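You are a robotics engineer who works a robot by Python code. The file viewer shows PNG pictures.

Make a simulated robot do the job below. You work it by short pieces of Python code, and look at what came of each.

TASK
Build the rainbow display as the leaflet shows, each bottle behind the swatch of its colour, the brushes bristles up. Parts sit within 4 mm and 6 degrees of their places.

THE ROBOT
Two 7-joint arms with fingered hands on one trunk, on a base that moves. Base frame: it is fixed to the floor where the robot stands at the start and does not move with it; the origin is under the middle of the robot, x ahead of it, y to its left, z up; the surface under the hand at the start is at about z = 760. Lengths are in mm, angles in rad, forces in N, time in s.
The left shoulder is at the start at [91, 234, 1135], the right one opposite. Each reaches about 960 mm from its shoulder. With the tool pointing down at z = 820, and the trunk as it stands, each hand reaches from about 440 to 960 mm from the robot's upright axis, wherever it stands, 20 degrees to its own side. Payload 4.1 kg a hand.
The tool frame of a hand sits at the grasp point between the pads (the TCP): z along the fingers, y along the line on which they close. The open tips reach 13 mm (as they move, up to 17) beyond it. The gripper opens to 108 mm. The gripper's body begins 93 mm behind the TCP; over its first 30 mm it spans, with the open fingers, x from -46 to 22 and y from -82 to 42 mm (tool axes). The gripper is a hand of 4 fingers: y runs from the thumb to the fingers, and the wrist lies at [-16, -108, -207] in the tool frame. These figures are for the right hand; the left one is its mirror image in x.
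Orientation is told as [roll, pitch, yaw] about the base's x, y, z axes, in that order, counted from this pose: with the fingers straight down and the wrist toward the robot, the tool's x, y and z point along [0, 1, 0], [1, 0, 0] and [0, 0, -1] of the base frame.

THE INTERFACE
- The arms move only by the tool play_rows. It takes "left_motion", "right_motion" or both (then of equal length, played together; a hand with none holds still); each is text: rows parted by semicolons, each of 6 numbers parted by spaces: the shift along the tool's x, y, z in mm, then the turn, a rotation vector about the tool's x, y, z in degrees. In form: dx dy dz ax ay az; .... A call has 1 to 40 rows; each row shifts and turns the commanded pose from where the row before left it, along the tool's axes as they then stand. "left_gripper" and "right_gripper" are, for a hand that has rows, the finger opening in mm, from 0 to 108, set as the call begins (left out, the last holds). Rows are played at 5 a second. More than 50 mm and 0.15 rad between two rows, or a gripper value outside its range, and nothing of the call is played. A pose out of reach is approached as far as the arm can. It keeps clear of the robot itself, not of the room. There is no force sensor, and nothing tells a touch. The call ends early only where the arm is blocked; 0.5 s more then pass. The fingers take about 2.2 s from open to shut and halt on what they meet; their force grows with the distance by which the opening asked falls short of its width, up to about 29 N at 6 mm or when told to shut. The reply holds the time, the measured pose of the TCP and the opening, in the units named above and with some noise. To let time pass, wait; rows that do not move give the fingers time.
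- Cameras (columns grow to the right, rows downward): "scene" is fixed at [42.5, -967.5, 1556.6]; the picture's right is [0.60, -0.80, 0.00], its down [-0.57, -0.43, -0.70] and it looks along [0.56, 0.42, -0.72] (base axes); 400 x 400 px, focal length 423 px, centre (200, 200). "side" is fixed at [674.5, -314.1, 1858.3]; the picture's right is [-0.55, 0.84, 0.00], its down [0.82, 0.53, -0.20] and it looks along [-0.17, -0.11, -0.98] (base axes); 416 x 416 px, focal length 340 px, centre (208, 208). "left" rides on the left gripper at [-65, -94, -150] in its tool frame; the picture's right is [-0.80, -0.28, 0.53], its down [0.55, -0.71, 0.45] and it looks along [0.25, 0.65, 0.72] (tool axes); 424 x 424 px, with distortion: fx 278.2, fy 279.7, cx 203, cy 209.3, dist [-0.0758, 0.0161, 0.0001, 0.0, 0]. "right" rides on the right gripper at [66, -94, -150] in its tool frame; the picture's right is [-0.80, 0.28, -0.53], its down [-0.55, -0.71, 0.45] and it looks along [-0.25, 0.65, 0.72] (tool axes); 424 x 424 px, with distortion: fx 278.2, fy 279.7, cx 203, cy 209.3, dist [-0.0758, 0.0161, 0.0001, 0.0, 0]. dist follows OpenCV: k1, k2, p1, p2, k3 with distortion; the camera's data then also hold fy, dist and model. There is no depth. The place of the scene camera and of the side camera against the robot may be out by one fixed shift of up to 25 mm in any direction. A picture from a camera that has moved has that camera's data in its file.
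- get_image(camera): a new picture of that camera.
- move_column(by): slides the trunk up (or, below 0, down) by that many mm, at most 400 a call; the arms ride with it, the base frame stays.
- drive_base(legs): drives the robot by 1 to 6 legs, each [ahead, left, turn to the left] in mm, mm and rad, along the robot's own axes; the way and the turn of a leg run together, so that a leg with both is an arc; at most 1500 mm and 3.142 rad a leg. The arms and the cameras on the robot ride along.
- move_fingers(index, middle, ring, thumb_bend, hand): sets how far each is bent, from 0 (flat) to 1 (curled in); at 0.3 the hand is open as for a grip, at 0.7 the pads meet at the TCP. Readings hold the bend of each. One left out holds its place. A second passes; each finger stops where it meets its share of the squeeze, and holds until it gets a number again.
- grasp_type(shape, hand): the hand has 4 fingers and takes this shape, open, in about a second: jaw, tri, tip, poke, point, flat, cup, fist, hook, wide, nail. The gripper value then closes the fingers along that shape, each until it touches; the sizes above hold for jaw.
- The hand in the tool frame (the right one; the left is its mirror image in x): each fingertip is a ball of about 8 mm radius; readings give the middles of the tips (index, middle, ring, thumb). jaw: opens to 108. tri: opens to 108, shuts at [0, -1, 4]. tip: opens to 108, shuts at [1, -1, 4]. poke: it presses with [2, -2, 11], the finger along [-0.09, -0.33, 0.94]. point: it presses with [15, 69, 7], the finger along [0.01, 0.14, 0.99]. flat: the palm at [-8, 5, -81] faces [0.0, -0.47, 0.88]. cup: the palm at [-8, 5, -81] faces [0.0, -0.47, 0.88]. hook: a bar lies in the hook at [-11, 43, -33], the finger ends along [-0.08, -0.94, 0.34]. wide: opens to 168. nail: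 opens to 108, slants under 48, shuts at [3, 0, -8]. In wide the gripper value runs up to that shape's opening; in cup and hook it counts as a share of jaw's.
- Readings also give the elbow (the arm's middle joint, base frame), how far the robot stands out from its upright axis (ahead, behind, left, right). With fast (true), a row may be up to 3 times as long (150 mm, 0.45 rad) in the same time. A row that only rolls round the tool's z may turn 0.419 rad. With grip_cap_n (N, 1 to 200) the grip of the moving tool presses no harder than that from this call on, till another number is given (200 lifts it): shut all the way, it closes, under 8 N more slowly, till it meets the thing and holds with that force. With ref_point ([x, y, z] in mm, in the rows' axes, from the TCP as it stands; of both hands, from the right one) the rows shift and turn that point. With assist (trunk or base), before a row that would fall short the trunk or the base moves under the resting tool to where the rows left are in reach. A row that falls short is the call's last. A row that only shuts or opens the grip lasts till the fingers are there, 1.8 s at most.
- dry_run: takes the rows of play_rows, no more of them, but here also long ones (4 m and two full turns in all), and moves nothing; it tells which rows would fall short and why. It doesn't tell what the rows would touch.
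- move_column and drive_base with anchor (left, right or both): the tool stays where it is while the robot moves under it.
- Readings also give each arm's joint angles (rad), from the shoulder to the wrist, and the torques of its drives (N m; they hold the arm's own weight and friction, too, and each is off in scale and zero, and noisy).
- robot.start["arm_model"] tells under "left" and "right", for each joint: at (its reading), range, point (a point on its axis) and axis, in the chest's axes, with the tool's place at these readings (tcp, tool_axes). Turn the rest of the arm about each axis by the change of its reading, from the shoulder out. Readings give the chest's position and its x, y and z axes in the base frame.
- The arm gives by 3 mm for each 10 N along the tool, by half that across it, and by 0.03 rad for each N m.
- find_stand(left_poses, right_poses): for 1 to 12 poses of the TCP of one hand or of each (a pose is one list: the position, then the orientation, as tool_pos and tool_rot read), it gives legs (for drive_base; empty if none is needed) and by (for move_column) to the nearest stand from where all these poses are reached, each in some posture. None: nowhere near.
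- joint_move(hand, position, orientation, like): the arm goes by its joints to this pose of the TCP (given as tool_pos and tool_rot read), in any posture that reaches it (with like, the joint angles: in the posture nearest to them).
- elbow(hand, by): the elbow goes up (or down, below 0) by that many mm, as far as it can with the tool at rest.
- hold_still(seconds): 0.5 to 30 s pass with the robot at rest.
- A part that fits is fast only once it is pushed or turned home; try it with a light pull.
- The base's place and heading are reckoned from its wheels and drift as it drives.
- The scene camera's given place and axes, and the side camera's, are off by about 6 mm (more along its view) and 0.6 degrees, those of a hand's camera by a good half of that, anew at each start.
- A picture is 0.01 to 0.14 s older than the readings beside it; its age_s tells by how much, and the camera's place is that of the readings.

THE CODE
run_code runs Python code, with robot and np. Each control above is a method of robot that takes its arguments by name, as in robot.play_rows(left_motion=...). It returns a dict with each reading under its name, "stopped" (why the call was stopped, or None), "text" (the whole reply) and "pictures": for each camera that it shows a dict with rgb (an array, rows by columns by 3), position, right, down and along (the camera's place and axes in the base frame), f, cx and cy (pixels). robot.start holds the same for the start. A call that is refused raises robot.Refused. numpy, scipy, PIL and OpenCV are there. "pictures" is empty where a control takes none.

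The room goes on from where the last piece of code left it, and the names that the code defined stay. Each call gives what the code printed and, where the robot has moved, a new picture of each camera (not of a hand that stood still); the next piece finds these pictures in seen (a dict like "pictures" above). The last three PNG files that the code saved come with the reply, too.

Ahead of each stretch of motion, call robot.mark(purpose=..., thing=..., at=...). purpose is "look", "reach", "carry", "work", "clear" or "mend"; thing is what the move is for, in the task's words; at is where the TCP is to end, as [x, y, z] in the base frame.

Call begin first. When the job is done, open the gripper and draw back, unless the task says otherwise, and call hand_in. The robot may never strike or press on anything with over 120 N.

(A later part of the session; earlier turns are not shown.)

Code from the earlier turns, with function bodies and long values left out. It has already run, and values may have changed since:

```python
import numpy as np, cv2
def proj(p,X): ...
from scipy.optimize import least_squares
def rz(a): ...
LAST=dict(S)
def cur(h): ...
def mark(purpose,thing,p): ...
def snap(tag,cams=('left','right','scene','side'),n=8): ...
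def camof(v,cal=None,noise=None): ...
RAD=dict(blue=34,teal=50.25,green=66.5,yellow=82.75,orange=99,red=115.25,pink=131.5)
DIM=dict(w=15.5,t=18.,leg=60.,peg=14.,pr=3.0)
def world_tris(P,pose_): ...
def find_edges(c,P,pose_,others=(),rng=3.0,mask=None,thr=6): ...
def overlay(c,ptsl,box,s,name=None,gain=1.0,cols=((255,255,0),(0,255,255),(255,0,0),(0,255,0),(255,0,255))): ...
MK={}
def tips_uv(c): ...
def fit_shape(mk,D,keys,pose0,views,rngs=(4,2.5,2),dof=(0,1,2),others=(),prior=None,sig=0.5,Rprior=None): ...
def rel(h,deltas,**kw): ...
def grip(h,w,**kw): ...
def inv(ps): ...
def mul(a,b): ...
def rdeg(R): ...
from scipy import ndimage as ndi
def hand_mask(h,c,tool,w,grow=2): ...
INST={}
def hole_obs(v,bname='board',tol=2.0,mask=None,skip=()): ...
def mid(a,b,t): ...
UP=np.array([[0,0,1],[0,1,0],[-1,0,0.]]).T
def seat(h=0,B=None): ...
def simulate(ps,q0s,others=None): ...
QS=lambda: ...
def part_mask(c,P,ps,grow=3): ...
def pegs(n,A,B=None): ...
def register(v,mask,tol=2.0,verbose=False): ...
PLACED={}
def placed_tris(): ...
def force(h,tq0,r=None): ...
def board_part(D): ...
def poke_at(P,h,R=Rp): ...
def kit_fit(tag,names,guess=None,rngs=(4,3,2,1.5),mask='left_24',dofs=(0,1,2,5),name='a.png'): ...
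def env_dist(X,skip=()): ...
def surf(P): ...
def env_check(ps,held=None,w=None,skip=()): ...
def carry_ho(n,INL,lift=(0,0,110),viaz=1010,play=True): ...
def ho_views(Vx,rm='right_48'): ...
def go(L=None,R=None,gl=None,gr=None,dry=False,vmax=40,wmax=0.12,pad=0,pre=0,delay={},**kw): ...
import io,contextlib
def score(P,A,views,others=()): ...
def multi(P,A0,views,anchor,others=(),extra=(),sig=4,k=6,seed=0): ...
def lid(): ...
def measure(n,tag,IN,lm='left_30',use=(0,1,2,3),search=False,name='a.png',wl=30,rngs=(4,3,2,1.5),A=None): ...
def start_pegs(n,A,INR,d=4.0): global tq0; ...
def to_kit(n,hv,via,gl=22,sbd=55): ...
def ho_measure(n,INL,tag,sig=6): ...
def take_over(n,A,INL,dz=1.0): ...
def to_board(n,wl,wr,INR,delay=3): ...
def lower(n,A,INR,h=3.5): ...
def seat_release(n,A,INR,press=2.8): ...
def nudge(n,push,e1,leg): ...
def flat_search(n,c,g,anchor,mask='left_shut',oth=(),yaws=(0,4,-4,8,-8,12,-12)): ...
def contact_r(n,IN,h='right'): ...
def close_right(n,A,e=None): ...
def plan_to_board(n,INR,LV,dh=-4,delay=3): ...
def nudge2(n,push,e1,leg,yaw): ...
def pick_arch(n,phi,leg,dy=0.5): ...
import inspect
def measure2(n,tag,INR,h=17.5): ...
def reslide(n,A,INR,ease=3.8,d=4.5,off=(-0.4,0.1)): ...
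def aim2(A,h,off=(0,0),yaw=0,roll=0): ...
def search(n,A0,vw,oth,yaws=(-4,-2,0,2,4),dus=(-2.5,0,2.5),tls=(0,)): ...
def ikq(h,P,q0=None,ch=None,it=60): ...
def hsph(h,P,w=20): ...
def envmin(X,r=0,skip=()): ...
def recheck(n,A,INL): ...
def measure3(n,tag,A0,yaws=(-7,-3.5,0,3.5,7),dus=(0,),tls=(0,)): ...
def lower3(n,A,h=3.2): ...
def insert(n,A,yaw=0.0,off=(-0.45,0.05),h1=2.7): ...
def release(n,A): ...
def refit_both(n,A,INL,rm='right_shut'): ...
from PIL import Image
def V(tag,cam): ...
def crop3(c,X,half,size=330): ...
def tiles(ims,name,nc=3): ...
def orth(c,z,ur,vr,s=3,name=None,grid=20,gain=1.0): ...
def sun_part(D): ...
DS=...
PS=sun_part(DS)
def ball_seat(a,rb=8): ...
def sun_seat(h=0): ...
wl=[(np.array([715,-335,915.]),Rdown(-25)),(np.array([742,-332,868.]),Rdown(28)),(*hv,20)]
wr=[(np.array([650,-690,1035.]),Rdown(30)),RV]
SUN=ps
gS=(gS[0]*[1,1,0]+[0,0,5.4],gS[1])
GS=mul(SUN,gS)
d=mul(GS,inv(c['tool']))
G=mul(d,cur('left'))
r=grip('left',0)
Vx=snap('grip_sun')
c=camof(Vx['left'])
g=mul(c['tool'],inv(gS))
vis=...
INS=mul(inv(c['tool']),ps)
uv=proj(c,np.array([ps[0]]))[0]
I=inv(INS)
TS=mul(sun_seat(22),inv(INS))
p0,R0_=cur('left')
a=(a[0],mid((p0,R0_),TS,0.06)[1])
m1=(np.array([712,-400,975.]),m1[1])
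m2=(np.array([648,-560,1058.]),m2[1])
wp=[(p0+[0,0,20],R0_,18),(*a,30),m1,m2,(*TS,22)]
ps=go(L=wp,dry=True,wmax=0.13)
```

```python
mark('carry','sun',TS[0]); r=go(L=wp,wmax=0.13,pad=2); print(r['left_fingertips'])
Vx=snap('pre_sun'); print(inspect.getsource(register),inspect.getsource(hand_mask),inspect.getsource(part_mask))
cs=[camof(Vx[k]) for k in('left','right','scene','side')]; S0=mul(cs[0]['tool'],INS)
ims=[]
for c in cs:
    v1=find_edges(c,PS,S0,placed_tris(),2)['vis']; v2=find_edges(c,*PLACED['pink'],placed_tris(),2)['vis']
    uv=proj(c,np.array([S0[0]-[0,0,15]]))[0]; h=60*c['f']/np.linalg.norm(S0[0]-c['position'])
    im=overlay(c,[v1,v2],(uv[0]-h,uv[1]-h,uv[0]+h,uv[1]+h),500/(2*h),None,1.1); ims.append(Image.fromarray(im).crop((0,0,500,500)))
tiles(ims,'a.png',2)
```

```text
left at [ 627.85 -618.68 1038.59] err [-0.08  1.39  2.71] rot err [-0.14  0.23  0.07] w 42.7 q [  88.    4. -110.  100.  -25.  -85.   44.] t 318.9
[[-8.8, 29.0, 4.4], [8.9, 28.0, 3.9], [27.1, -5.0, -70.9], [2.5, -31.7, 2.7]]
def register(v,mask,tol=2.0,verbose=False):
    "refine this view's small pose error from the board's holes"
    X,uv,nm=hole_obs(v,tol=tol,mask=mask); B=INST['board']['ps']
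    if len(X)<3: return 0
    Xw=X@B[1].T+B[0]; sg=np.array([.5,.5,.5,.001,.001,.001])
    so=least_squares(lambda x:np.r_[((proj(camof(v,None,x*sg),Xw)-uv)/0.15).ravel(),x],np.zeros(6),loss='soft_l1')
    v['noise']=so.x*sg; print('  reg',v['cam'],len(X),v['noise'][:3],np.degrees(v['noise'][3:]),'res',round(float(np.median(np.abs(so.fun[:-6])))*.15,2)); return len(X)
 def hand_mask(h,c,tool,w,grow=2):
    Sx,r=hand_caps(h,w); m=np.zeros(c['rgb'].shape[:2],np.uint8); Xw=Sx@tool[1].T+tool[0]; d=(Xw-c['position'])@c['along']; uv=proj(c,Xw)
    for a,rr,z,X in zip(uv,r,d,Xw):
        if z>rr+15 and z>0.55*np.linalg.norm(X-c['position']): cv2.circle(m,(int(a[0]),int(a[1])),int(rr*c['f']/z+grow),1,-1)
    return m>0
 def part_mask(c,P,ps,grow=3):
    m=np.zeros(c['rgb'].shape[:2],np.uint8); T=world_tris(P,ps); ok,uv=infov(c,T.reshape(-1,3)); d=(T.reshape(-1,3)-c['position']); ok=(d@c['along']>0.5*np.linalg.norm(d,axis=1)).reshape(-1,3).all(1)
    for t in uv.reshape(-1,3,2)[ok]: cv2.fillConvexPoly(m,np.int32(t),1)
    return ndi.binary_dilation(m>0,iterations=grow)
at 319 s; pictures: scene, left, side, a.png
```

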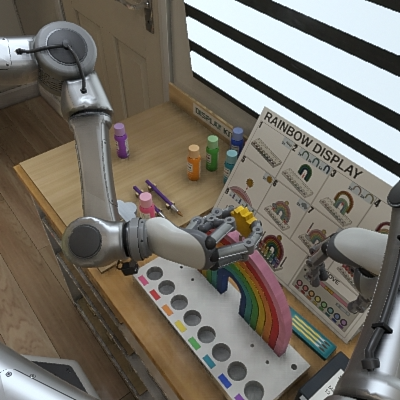

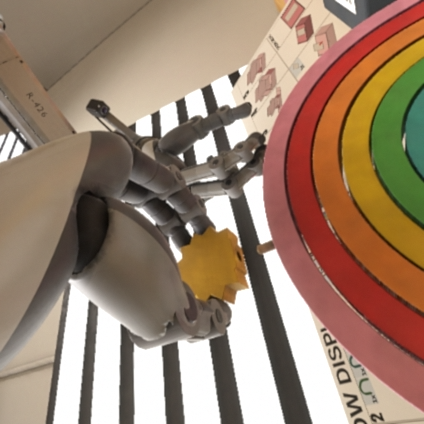

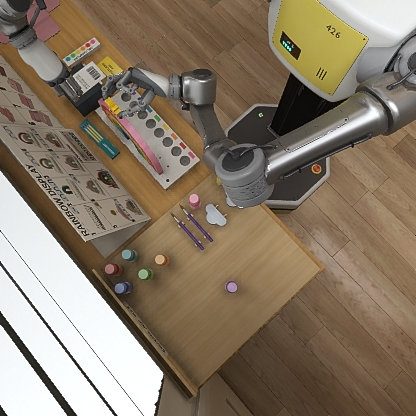

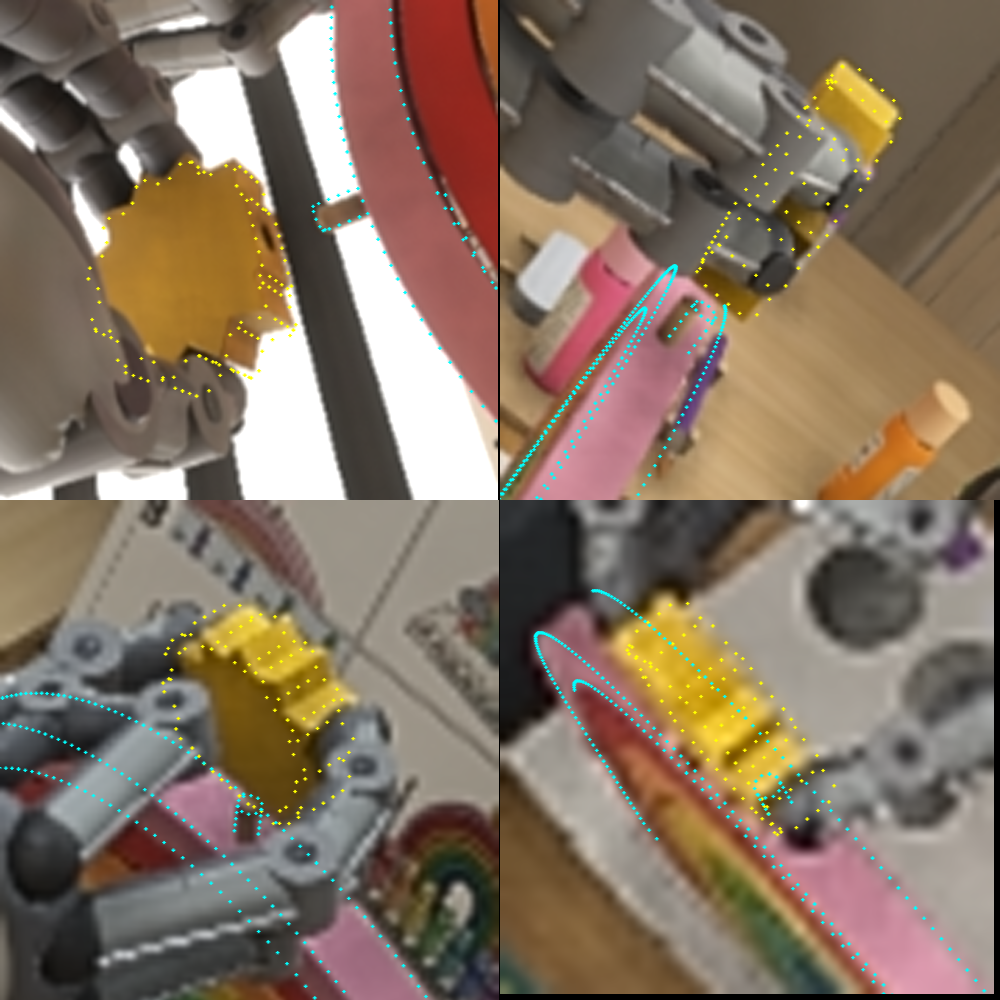

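```python
def reg_parts(v,parts,mask,others=(),rngs=(6,4,2.5,1.8),sg=(1.5,0.004),holes=False):
    sg=np.array([sg[0]]*3+[sg[1]]*3); x=np.zeros(6)
    for rng in rngs:
        c=camof(v,None,x*sg); Es=[]
        for P,ps in parts:
            E=find_edges(c,P,ps,others,rng,mask); E['Xw']=E['X']@ps[1].T+ps[0]; Es.append(E)
        Xw=np.vstack([E['Xw'] for E in Es]); tg=np.vstack([E['tg'] for E in Es]); nn=np.vstack([E['n'] for E in Es]); w=np.concatenate([E['w'] for E in Es])
        so=least_squares(lambda x:np.r_[((proj(camof(v,None,x*sg),Xw)-tg)*nn).sum(1)*w/0.5,x],x,loss='cauchy',f_scale=1.2); x=so.x
    v['noise']=x*sg; print('  reg',v['cam'],len(Xw),v['noise'][:3],np.degrees(v['noise'][3:]),'res',round(float(np.median(np.abs(so.fun[:-6])))*.5,2))
def tipmask(c,tool,h='left',grow=1.5,extra=()):
    "mask from the fingertip readings: each finger as a chain of balls"
    s=1 if h=='right' else -1; T=np.array(LAST[h+'_fingertips']); B=[]
    for k,(bx,by) in zip((0,1),((12,26),(-12,26))):
        t=T[k]; kn=np.array([s*bx,max(t[1]*0.55+22,26),-40]); base=np.array([s*bx,by,-75])
        B+=[(t+(kn-t)*a,8.5+3*a) for a in np.linspace(0,1,8)]+[(kn+(base-kn)*a,12) for a in np.linspace(0,1,5)]
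    t=T[3]; kn=np.array([s*3,t[1]*0.55-27,-40]); base=np.array([s*5,-38,-95])
    B+=[(t+(kn-t)*a,9+4*a) for a in np.linspace(0,1,8)]+[(kn+(base-kn)*a,14+8*a) for a in np.linspace(0,1,6)]
    m=np.zeros(c['rgb'].shape[:2],np.uint8)
    for X,rr in B:
        Xw=tool[0]+tool[1]@X; z=(Xw-c['position'])@c['along']
        if z>rr+15: a=proj(c,Xw[None])[0]; cv2.circle(m,(int(a[0]),int(a[1])),int(rr*c['f']/z+grow),1,-1)
    return m>0
def colmask(c,lo=0.35):
    "grey (hand-coloured) and dark pixels"
    hsv=cv2.cvtColor(np.clip(c['rgb'],0,255).astype(np.uint8),cv2.COLOR_RGB2HSV); return (hsv[...,1]<lo*255)&(hsv[...,2]<200)
def sun_measure(tag,S0,name='a.png'):
    Vx=snap(tag); cl=camof(Vx['left']); cr=camof(Vx['right']); tl=cl['tool']; oth=placed_tris()
    S0=mul(tl,S0)
    parts=[PLACED[k] for k in('pink','red','orange','yellow')]
    ml=MK['left_30']|tipmask(cl,tl); mr=MK['right_48']|hand_mask('left',cr,tl,44,1)
    reg_parts(Vx['left'],parts,ml|part_mask(cl,PS,S0,3),oth); reg_parts(Vx['right'],[PLACED['pink']],mr|part_mask(cr,PS,S0,1),oth)
    cl=camof(Vx['left']); cr=camof(Vx['right']); S0=mul(cl['tool'],mul(inv(tl),S0))
    vw=[(cl,tipmask(cl,cl['tool'],grow=0)&ndi.binary_dilation(colmask(cl),iterations=2)|(MK['left_30']&ndi.binary_dilation(colmask(cl),iterations=2))),(cr,ndi.binary_dilation(colmask(cr,0.25),iterations=1)&mr)]
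    for k in('scene','side'):
        c=camof(Vx[k]); c['wt']=0.25; vw.append((c,ndi.binary_dilation(colmask(c,0.25))&hand_mask('left',c,tl,44,1)))
    S,_,vis=fit_shape(lambda D:PS,{},[],S0,vw,rngs=(5,3,2,1.5),dof=range(6),others=oth)
    e=mul(inv(sun_seat()),S); hb=e[0]+e[1]@[-DS['f'],0,0]+[DS['f'],0,0]
    print('hole mouth rel. peg foot (u,v,z)',UP@hb,'tilt',rdeg(UP@e[1]@UP.T))
    ims=[]
    for (c,m),v1 in zip(vw,vis):
        v2=find_edges(c,*PLACED['pink'],oth+[world_tris(PS,S)],2,m)['vis']; a=np.linspace(0,6.28,16); hole=proj(c,np.c_[a*0-DS['f'],3.5*np.cos(a),3.5*np.sin(a)]@S[1].T+S[0])
        uv=proj(c,np.array([S[0]-[0,0,15]]))[0]; h=48*c['f']/np.linalg.norm(S[0]-c['position'])
        im=overlay(c,[v1,v2,hole[:16 if c['cam']=='left' else 0]],(uv[0]-h,uv[1]-h,uv[0]+h,uv[1]+h),520/(2*h),None,1.2); ims.append(Image.fromarray(im).crop((0,0,520,520)))
    tiles(ims,name,2); return S,mul(inv(cl['tool']),S),Vx
S,INS2,Vx=sun_measure('pre_sun2',INS); e=mul(inv(INS),INS2); print('in-hand change',e[0],rdeg(e[1]))
```

```text
reg left 618 [-0.08 -1.01  0.48] [ 0.1  -0.08  0.16] res 0.18
  reg right 427 [ 3.46  0.26 -5.12] [ 0.05 -0.24 -0.04] res 0.14
  fit n [56, 30, 58, 87] med 0.07 sd [0.29 0.26 0.18 0.55 1.62 1.32]
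hole mouth rel. peg foot (u,v,z) [ 1.79 -1.96 25.86] tilt [ 1.44 -0.27 -0.91]
in-hand change [ 0.67 -2.86 -1.83] [-1.14 -0.43 -1.49]
at 319 s; pictures: a.png
```

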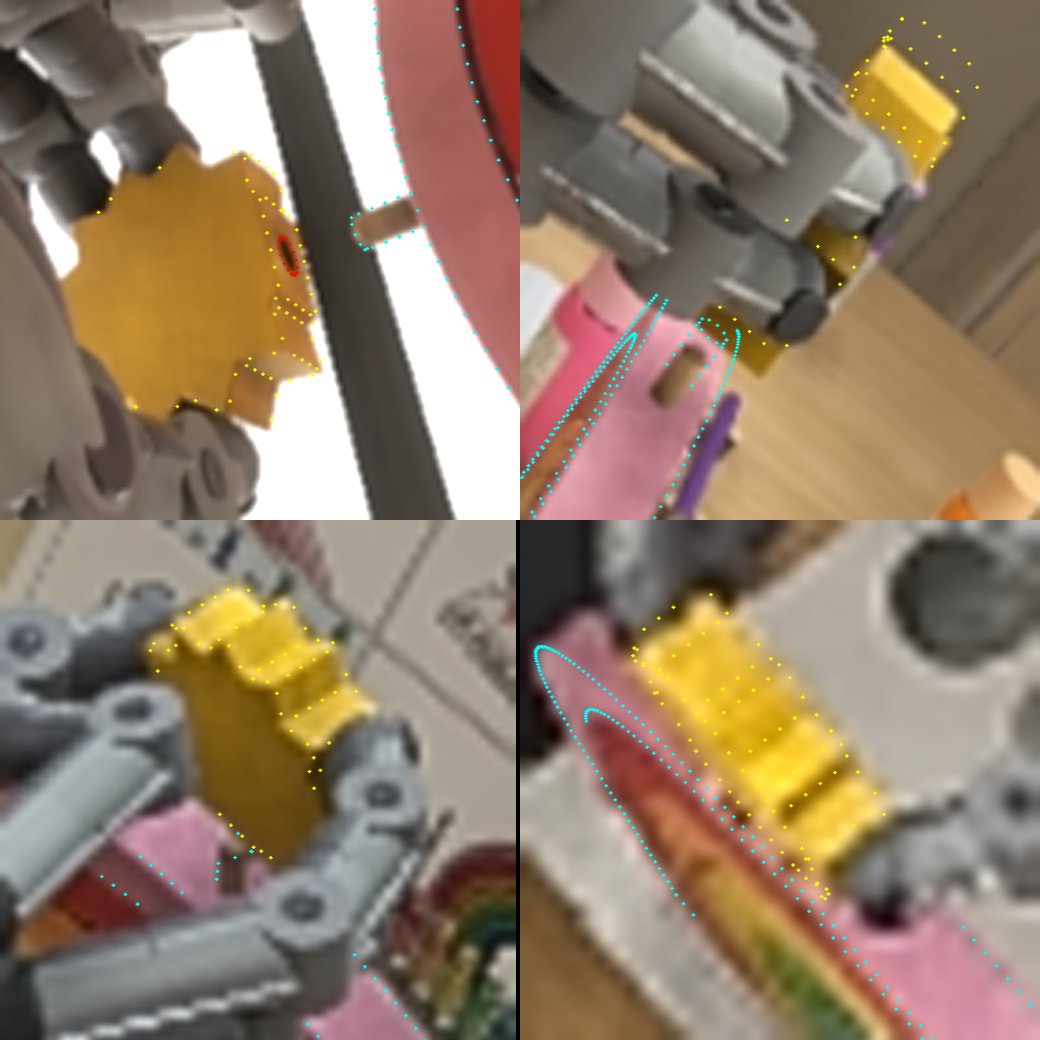

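```python
def reg_parts(v,parts,mask,others=(),rngs=(4,2.5,1.8),sg=(1.5,0.004),hmask=None,tol=5):
    sg=np.array([sg[0]]*3+[sg[1]]*3); x=np.zeros(6); v['noise']=np.zeros(6); B=INST['board']['ps']; Xh=np.zeros((0,3)); uh=np.zeros((0,2))
    if hmask is not None:
        X,uv,nm=hole_obs(v,tol=tol,mask=hmask)
        if len(X)>=2:
            Xh=X@B[1].T+B[0]; uh=uv
            x=least_squares(lambda x:np.r_[((proj(camof(v,None,x*sg),Xh)-uh)/0.15).ravel(),x],x,loss='soft_l1').x
    for rng in rngs:
        c=camof(v,None,x*sg); Es=[]
        for P,ps in parts:
            E=find_edges(c,P,ps,others,rng,mask); E['Xw']=E['X']@ps[1].T+ps[0]; Es.append(E)
        Xw=np.vstack([E['Xw'] for E in Es]); tg=np.vstack([E['tg'] for E in Es]); nn=np.vstack([E['n'] for E in Es]); w=np.concatenate([E['w']*(1.0 if len(E['w'])<60 else 0.5) for E in Es])
        def res(x):
            c=camof(v,None,x*sg); return np.r_[((proj(c,Xw)-tg)*nn).sum(1)*w/0.5,((proj(c,Xh)-uh)/0.15).ravel() if len(Xh) else [],x]
        so=least_squares(res,x,loss='cauchy',f_scale=1.5); x=so.x
    v['noise']=x*sg; print('  reg',v['cam'],len(Xw),len(Xh),v['noise'][:3],np.degrees(v['noise'][3:]),'res',round(float(np.median(np.abs(so.fun[:-6])))*.5,2))
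PEG=(dict(cyl=[((RAD['pink']+DIM['w']/2,0,0),(RAD['pink']+DIM['w']/2+12,0,0),3.0)]),PLACED['pink'][1])
v=Vx['right']; cr=camof(v,None,np.zeros(6)); tl=camof(Vx['left'])['tool']; mr=MK['right_48']|hand_mask('left',cr,tl,44,1)
hm=mr.copy()
for P_,ps_ in PLACED.values(): hm|=part_mask(cr,P_,ps_,4)
reg_parts(v,[PLACED['pink']],mr|part_mask(cr,PS,S,1),placed_tris(),hmask=hm)
cr=camof(v); B=INST['board']['ps']; X,uv,nm=hole_obs(v,tol=3,mask=hm)
overlay(cr,[find_edges(cr,*PLACED['pink'],placed_tris(),2,mr)['vis'],proj(cr,X@B[1].T+B[0]),find_edges(cr,PS,S,placed_tris(),2)['vis']],(0,30,280,330),3.4,'a.png',1.2)
```

```text
  reg right 430 5 [ 2.82 -3.05 -1.75] [ 0.45 -0.3  -0.11] res 0.07
at 319 s; pictures: a.png
```

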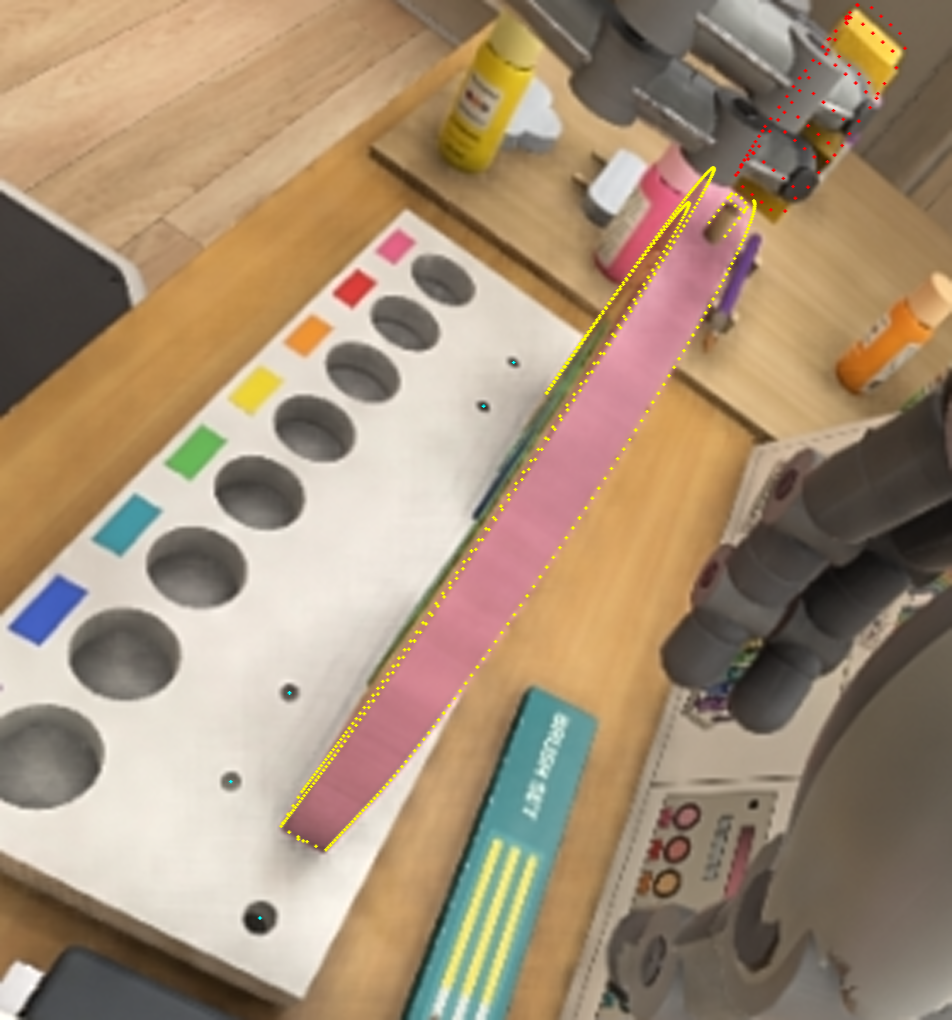

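```python
for k,(P_,ps_) in list(PLACED.items()):
    with contextlib.redirect_stdout(io.StringIO()): o=np.array(pegs(k,ps_))
    S_=seat(0); yaw=np.degrees(np.arctan2(-(o[0,0]-o[1,0]),2*RAD[k])); PLACED[k]=(P_,(S_[0]+[o[:,0].mean(),o[:,1].mean(),0],rz(yaw)@S_[1])); print(k,np.round(o,1).tolist())
PEG=(PEG[0],PLACED['pink'][1])
def sun_measure(tag,S0,name='a.png',Vx=None):
    Vx=Vx or snap(tag); 
    for k in('left','right'): Vx[k]['noise']=np.zeros(6)
    cl=camof(Vx['left']); cr=camof(Vx['right']); tl=cl['tool']; oth=placed_tris()
    S0=mul(tl,S0)
    parts=[PLACED[k] for k in('pink','red','orange','yellow')]+[PEG]
    ml=MK['left_30']|tipmask(cl,tl); mr=MK['right_48']|hand_mask('left',cr,tl,44,1); hm=mr.copy()
    for P_,ps_ in PLACED.values(): hm|=part_mask(cr,P_,ps_,4)
    reg_parts(Vx['left'],parts,ml|part_mask(cl,PS,S0,3),oth,rngs=(6,4,2.5,1.8)); reg_parts(Vx['right'],[PLACED['pink'],PEG],MK['right_48']|(mr&ndi.binary_dilation(colmask(cr,0.2)))|part_mask(cr,PS,S0,1),oth,hmask=hm)
    cl=camof(Vx['left']); cr=camof(Vx['right']); S0=mul(cl['tool'],mul(inv(tl),S0))
    vw=[(cl,(tipmask(cl,cl['tool'],grow=0)|MK['left_30'])&ndi.binary_dilation(colmask(cl),iterations=2)),(cr,ndi.binary_dilation(colmask(cr,0.25),iterations=1)&mr)]
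    for k in('scene','side'):
        c=camof(Vx[k]); c['wt']=0.15; vw.append((c,ndi.binary_dilation(colmask(c,0.25))&hand_mask('left',c,tl,44,1)))
    S,_,vis=fit_shape(lambda D:PS,{},[],S0,vw,rngs=(4,3,2,1.5),dof=range(6),others=oth)
    e=mul(inv(sun_seat()),S); hb=e[0]+e[1]@[-DS['f'],0,0]+[DS['f'],0,0]
    print('hole mouth rel. peg foot (u,v,z)',UP@hb,'tilt',rdeg(UP@e[1]@UP.T))
    ims=[]
    for (c,m),v1 in zip(vw,vis):
        v2=find_edges(c,*PLACED['pink'],oth+[world_tris(PS,S)],2,None)['vis']; a=np.linspace(0,6.28,16); hole=proj(c,np.c_[a*0-DS['f'],3.5*np.cos(a),3.5*np.sin(a)]@S[1].T+S[0])
        uv=proj(c,np.array([S[0]-[0,0,15]]))[0]; h=48*c['f']/np.linalg.norm(S[0]-c['position'])
        im=overlay(c,[v1,v2,hole[:16 if c['cam']=='left' else 0]],(uv[0]-h,uv[1]-h,uv[0]+h,uv[1]+h),520/(2*h),None,1.2); ims.append(Image.fromarray(im).crop((0,0,520,520)))
    tiles(ims,name,2); return S,mul(inv(cl['tool']),S),Vx
S,INS3,Vx=sun_measure('pre_sun3',INS2,Vx=Vx); e=mul(inv(INS),INS3); print('in-hand change',e[0],rdeg(e[1]))
```

```text
blue [[-0.0, 0.7, -13.1], [-0.1, 0.7, -13.2]]
teal [[0.2, -0.5, -12.3], [-1.2, -0.4, -12.0]]
green [[-0.7, 0.0, -13.1], [-0.9, 0.0, -12.8]]
yellow [[0.0, -0.6, -12.5], [-1.0, -0.6, -12.0]]
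orange [[-0.8, -0.5, -12.5], [0.2, -0.5, -11.7]]
red [[-0.1, -0.8, -11.8], [0.3, -0.8, -11.0]]
pink [[-0.6, -0.4, -11.9], [-0.8, -0.4, -12.3]]
  reg left 617 0 [ 0.19 -0.78 -1.3 ] [-0.09  0.01  0.3 ] res 0.06
  reg right 473 5 [ 2.72 -2.86  0.02] [ 0.22 -0.32 -0.12] res 0.09
  fit n [61, 34, 52, 86] med 0.04 sd [0.29 0.26 0.16 0.53 1.42 1.4 ]
hole mouth rel. peg foot (u,v,z) [ 1.11 -1.86 25.78] tilt [0.66 0.93 0.52]
in-hand change [ 0.69 -2.41 -1.3 ] [ 0.15  0.69 -0.82]
at 319 s; pictures: a.png
```

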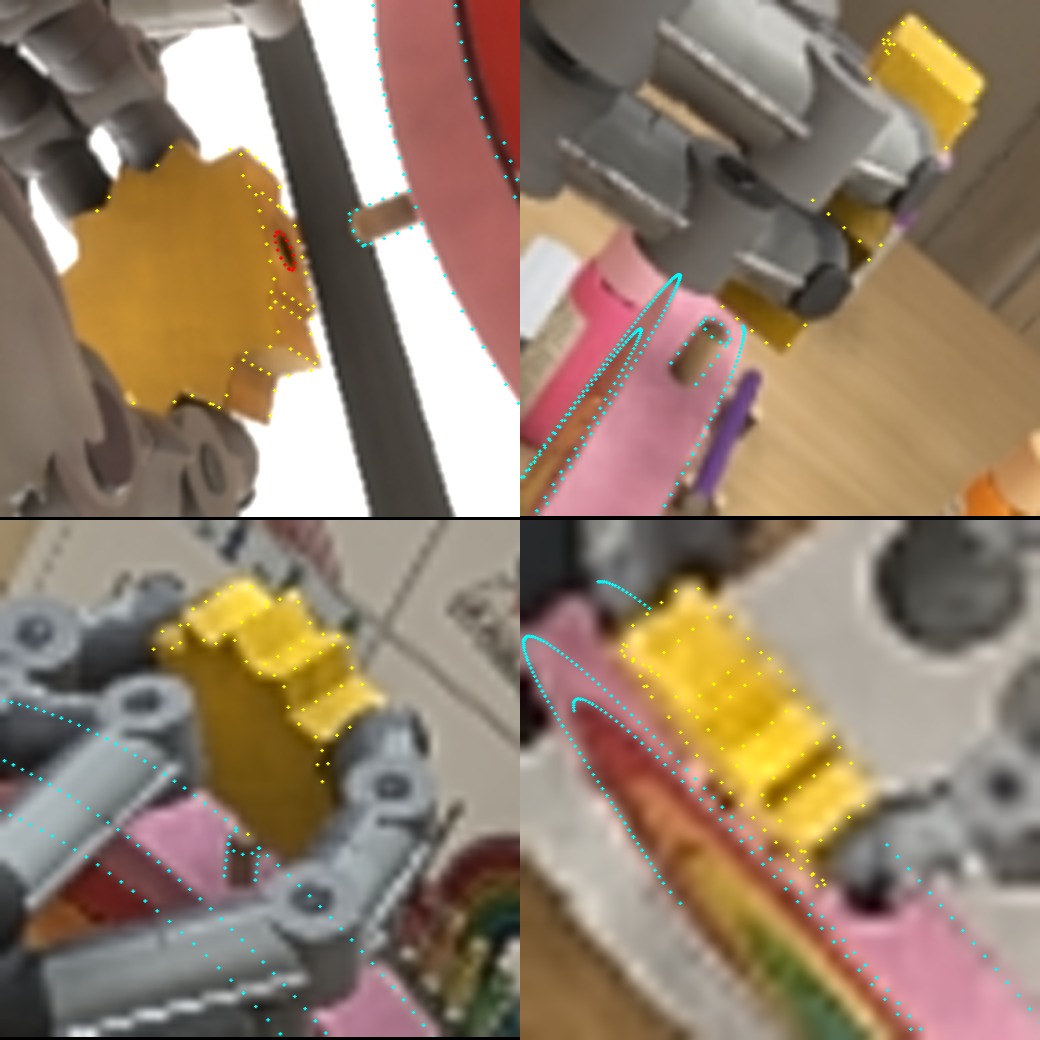

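```python
def aimL(S,Sgoal): return mul(mul(Sgoal,inv(S)),cur('left'))
T1=aimL(S,sun_seat(14.3)); tqL=LAST['left_joint torques']
r=go(L=[(*T1,5)],wmax=0.03,pad=1); print(r['left_fingertips'])
S,INS3,Vx=sun_measure('low_sun',INS3)
```

```text
left at [ 627.14 -616.62 1026.25] err [ 0.77 -0.16 -0.76] rot err [-0.18 -0.29  0.08] w 42.4 q [  86.    3. -112.   98.  -28.  -86.   45.] t 320.4
[[-8.8, 29.0, 4.4], [8.9, 28.0, 3.9], [27.1, -5.0, -70.9], [2.5, -31.7, 2.7]]
  reg left 660 0 [ 0.03 -1.11 -0.56] [-0.06  0.23  0.14] res 0.06
  reg right 377 5 [ 2.83 -3.11 -1.21] [ 0.4  -0.31 -0.1 ] res 0.08
  fit n [59, 34, 58, 87] med 0.04 sd [0.27 0.27 0.17 0.58 1.29 1.37]
hole mouth rel. peg foot (u,v,z) [-0.15 -0.03 13.75] tilt [ 0.13 -0.38  0.43]
at 320 s; pictures: scene, left, side, a.png
```

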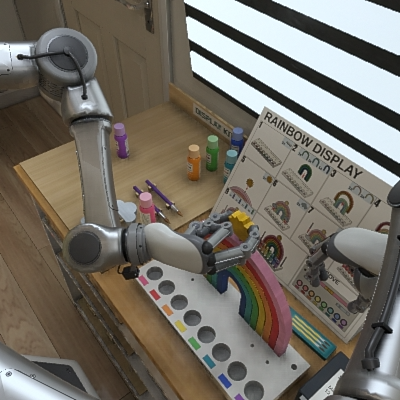

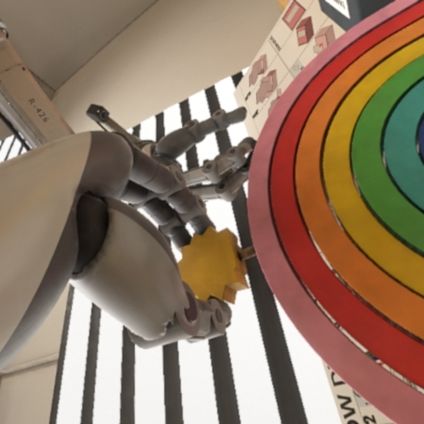

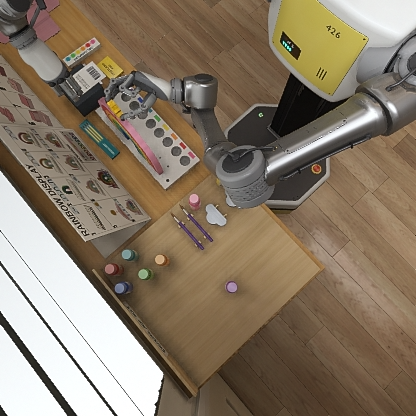

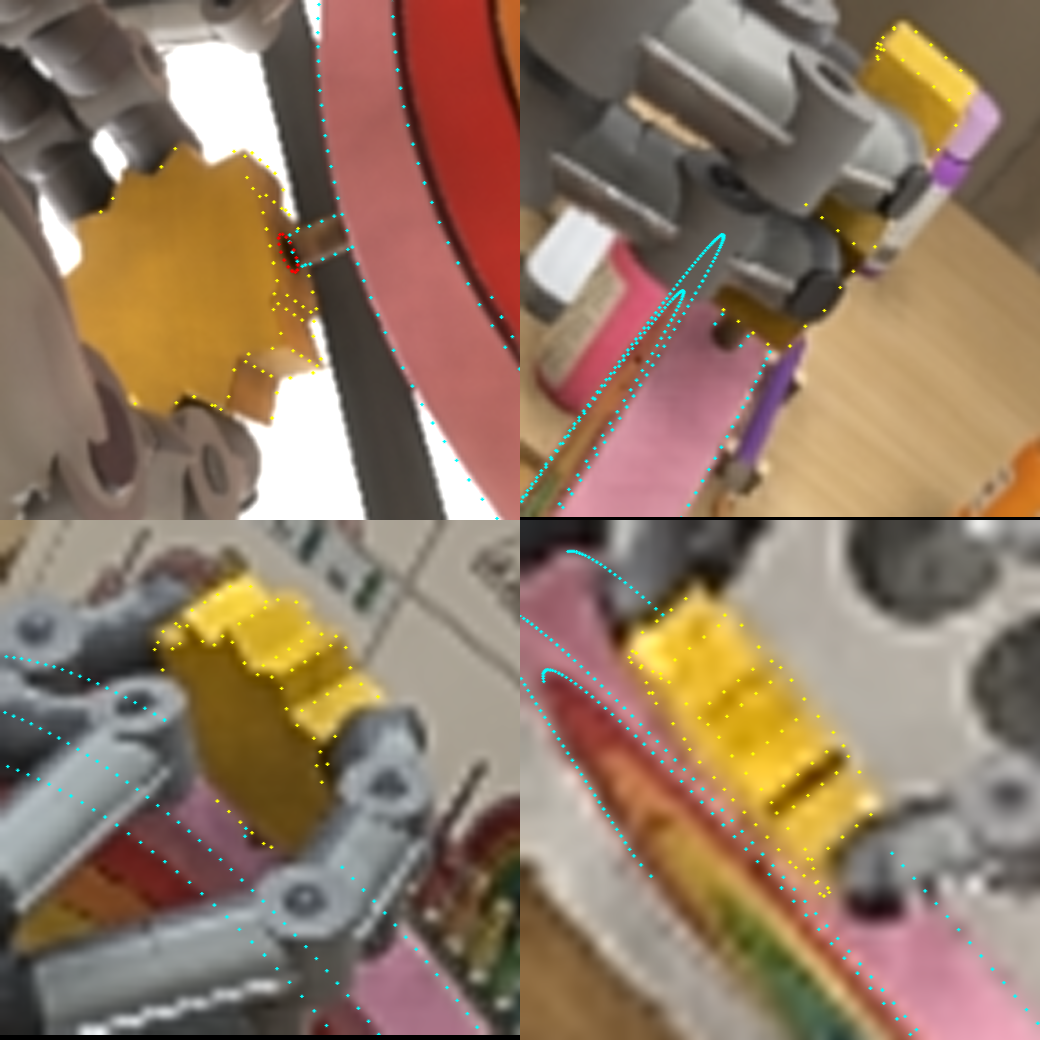

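```python
mark('work','sun',aimL(S,sun_seat(0))[0]); tqL=LAST['left_joint torques']
T1=aimL(S,sun_seat(8.0)); r=go(L=[(*T1,2)],wmax=0.02,pad=1); f=force('left',tqL); print(f)
S,INS3,Vx=sun_measure('ins_sun',INS3); h=(S[0]-sun_seat()[0])[2]
if h<9.2 and abs(f[2])<3.5:
    T1=aimL(S,sun_seat(-1.0)); r=go(L=[(*T1,3)],wmax=0.02,pad=1); print(force('left',tqL))
    S,INS3,Vx=sun_measure('seat_sun',INS3)
```

```text
left at [ 628.75 -616.09 1020.93] err [1.29 0.4  0.41] rot err [ 0.22 -0.23 -0.15] w 41.8 q [  86.    4. -112.   98.  -28.  -85.   45.] t 322.1
[-0.44 -0.29 -0.03]
  reg left 680 0 [-1.24 -1.2  -1.01] [-0.07  0.08  0.18] res 0.08
  reg right 337 5 [ 2.34 -2.95 -0.29] [ 0.28 -0.44 -0.12] res 0.08
  fit n [54, 36, 56, 82] med 0.04 sd [0.25 0.27 0.19 0.54 1.21 1.23]
hole mouth rel. peg foot (u,v,z) [0.03 0.27 8.06] tilt [-0.36 -0.39 -0.71]
left at [ 627.81 -617.51 1013.33] err [-1.06 -0.96  1.43] rot err [-0.19 -0.06 -0.26] w 41.9 q [  85.    3. -113.   97.  -28.  -85.   45.] t 323.8
[0.26 1.14 5.32]
  reg left 703 0 [-0.79 -0.08 -1.48] [0.01 0.03 0.18] res 0.08
  reg right 320 5 [ 2.44 -2.83  0.04] [ 0.21 -0.38 -0.11] res 0.08
  fit n [43, 39, 60, 86] med 0.04 sd [0.26 0.28 0.22 0.54 1.33 1.14]
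hole mouth rel. peg foot (u,v,z) [ 0.39 -0.15  0.75] tilt [-0.49 -1.19 -0.03]
at 324 s; pictures: scene, left, side, a.png
```

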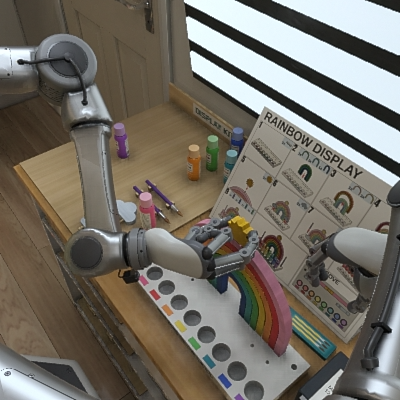

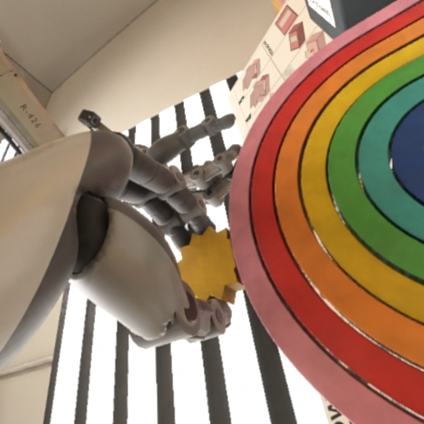

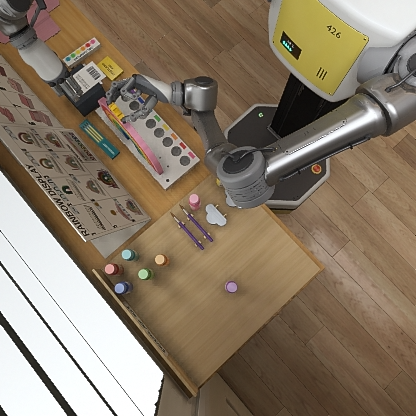

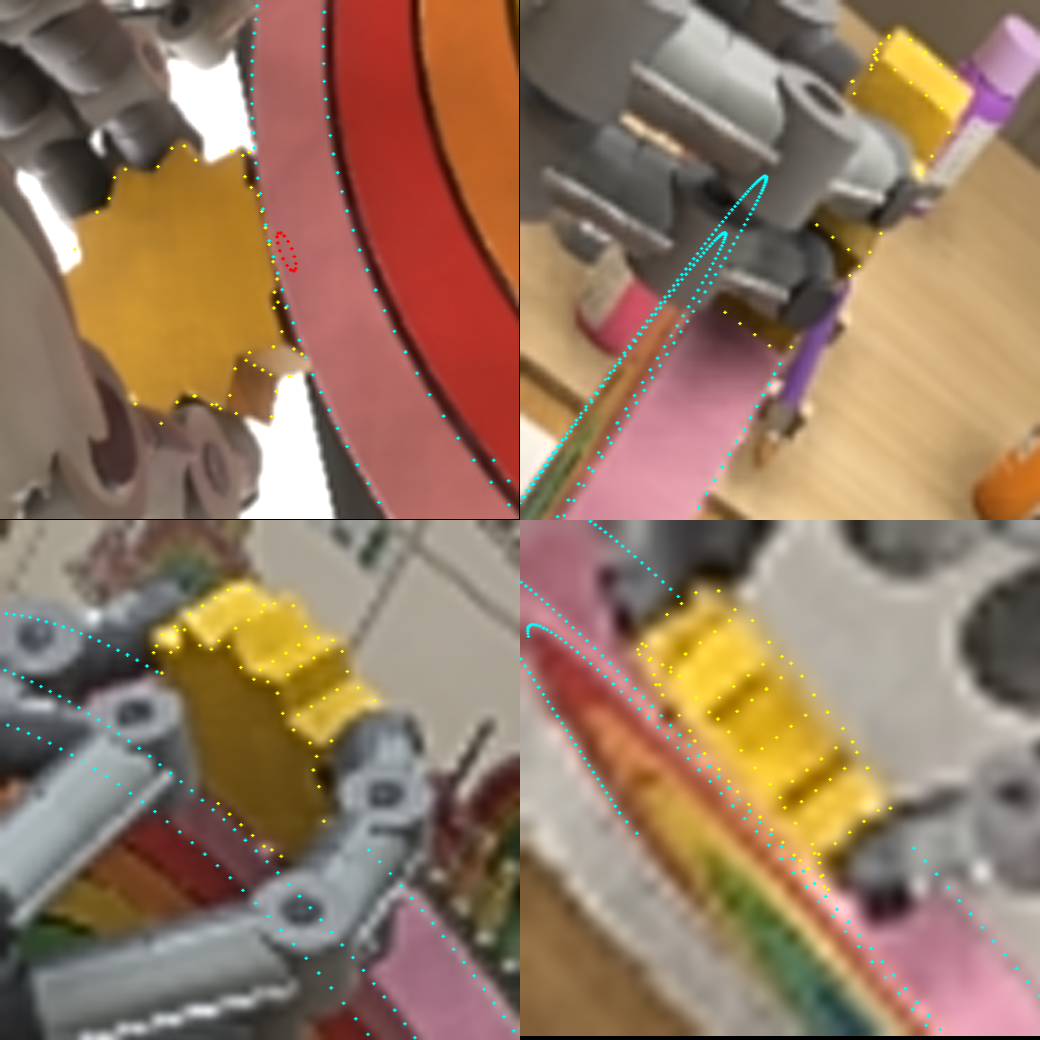

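```python
p,Rm=cur('left'); mark('clear','sun',p+[-40,0,1])
r=rel('left',[(0,0,0.8),(0,0,0),(0,0,0),(0,0,0),(-5,0,0),(-15,0,0),(-15,0,0),(-5,0,0),(0,0,0)],left_gripper=68)
Vx=snap('done_sun'); S2,_,Vx=sun_measure('done_sun',mul(inv(camof(Vx['left'])['tool']),S),Vx=Vx); PLACED['sun']=(PS,S2)
```

```text
left at [ 588.48 -616.13 1012.39] w 68.6 tips [[-9.8, 40.3, 4.0], [10.1, 41.3, 4.3], [27.1, -7.2, -60.1], [5.3, -41.9, 3.5]] tq [20.22, -0.06, 6.31, 0.49, -0.55, -0.73, 0.01] t 326.8
  reg left 743 0 [-0.92 -0.57 -1.5 ] [-0.01  0.05  0.18] res 0.06
  reg right 413 5 [ 0.85 -2.8  -0.2 ] [ 0.31 -0.22  0.01] res 0.08
  fit n [78, 97, 97, 97] med 0.06 sd [0.14 0.15 0.12 0.35 0.72 0.82]
hole mouth rel. peg foot (u,v,z) [-0.03 -0.    0.34] tilt [ 0.25 -0.08 -0.68]
at 327 s; pictures: scene, left, side, a.png
```

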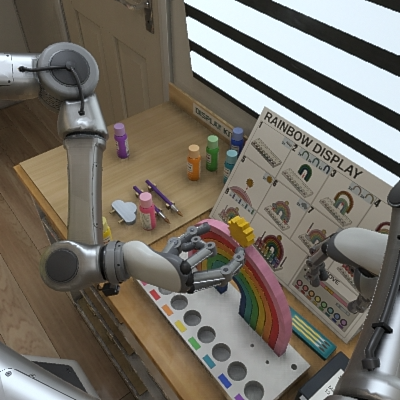

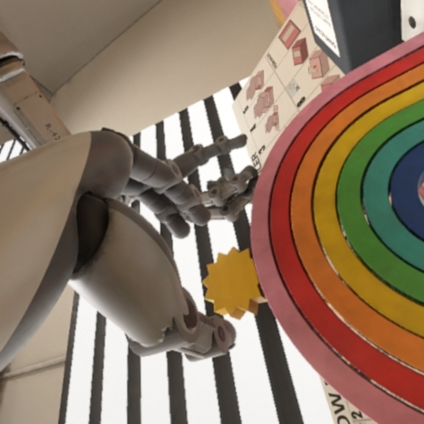

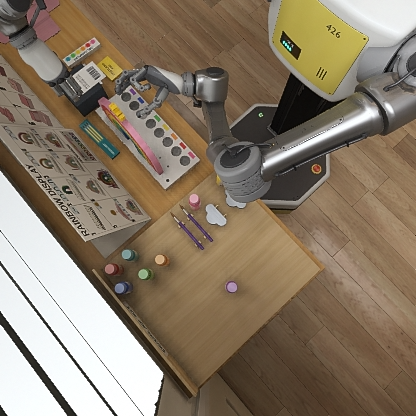

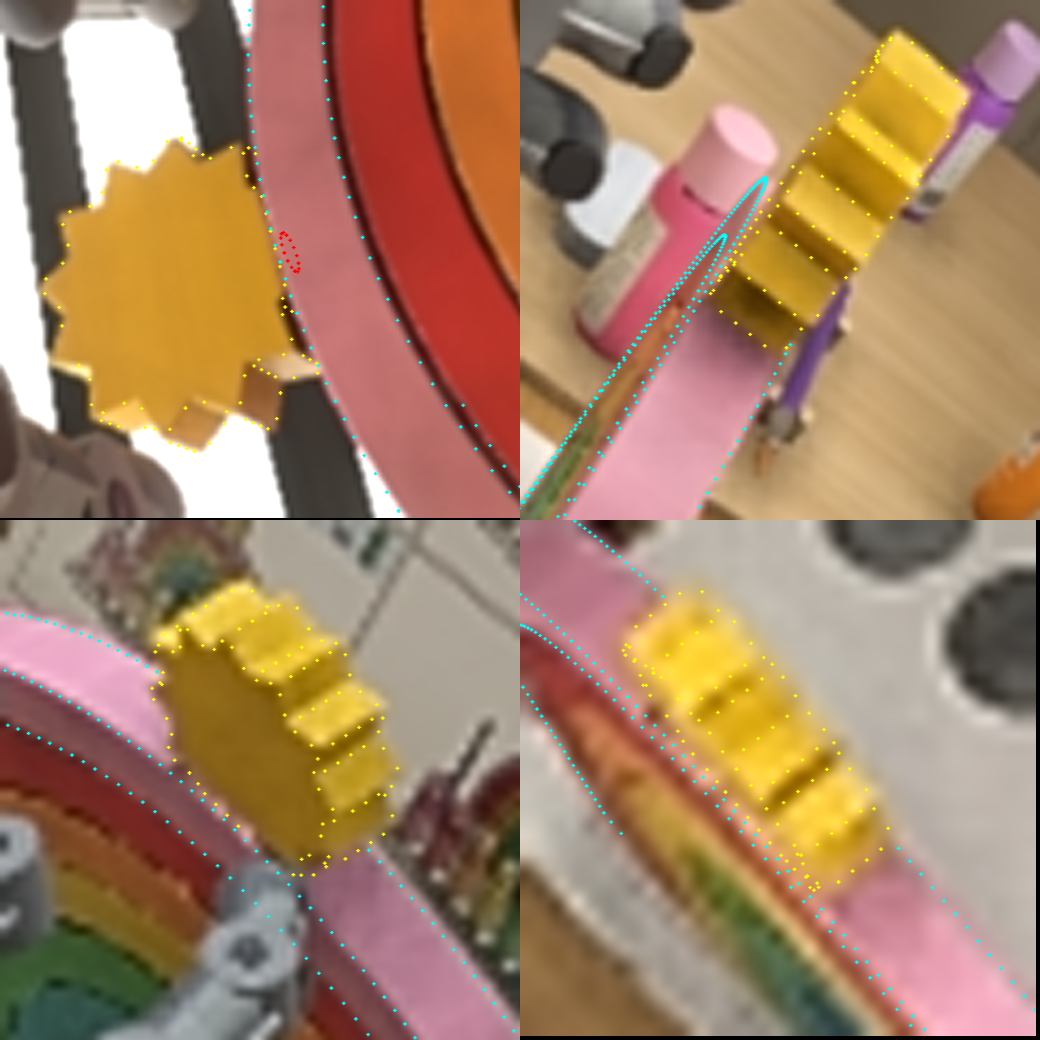

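```python
ims=[Image.fromarray(orth(camof(V(*t)),784,(465,645),(-360,-180),2.8,None,20,1.0)) for t in[('hv_red','left'),('grip_red','left'),('ho_red','right'),('grip_pink','side')]]
tiles(ims,'a.png',2)
v=V('hv_sun','right'); Image.fromarray(np.clip(v['rgb'],0,255).astype(np.uint8)).resize((848,848),Image.BICUBIC).save('b.png')
v=V('done_pink','right'); Image.fromarray(np.clip(v['rgb']*1.3,0,255).astype(np.uint8)).crop((0,30,280,260)).resize((1120,920),Image.BICUBIC).save('c.png')
```

```text
at 327 s; pictures: a.png, b.png, c.png
```

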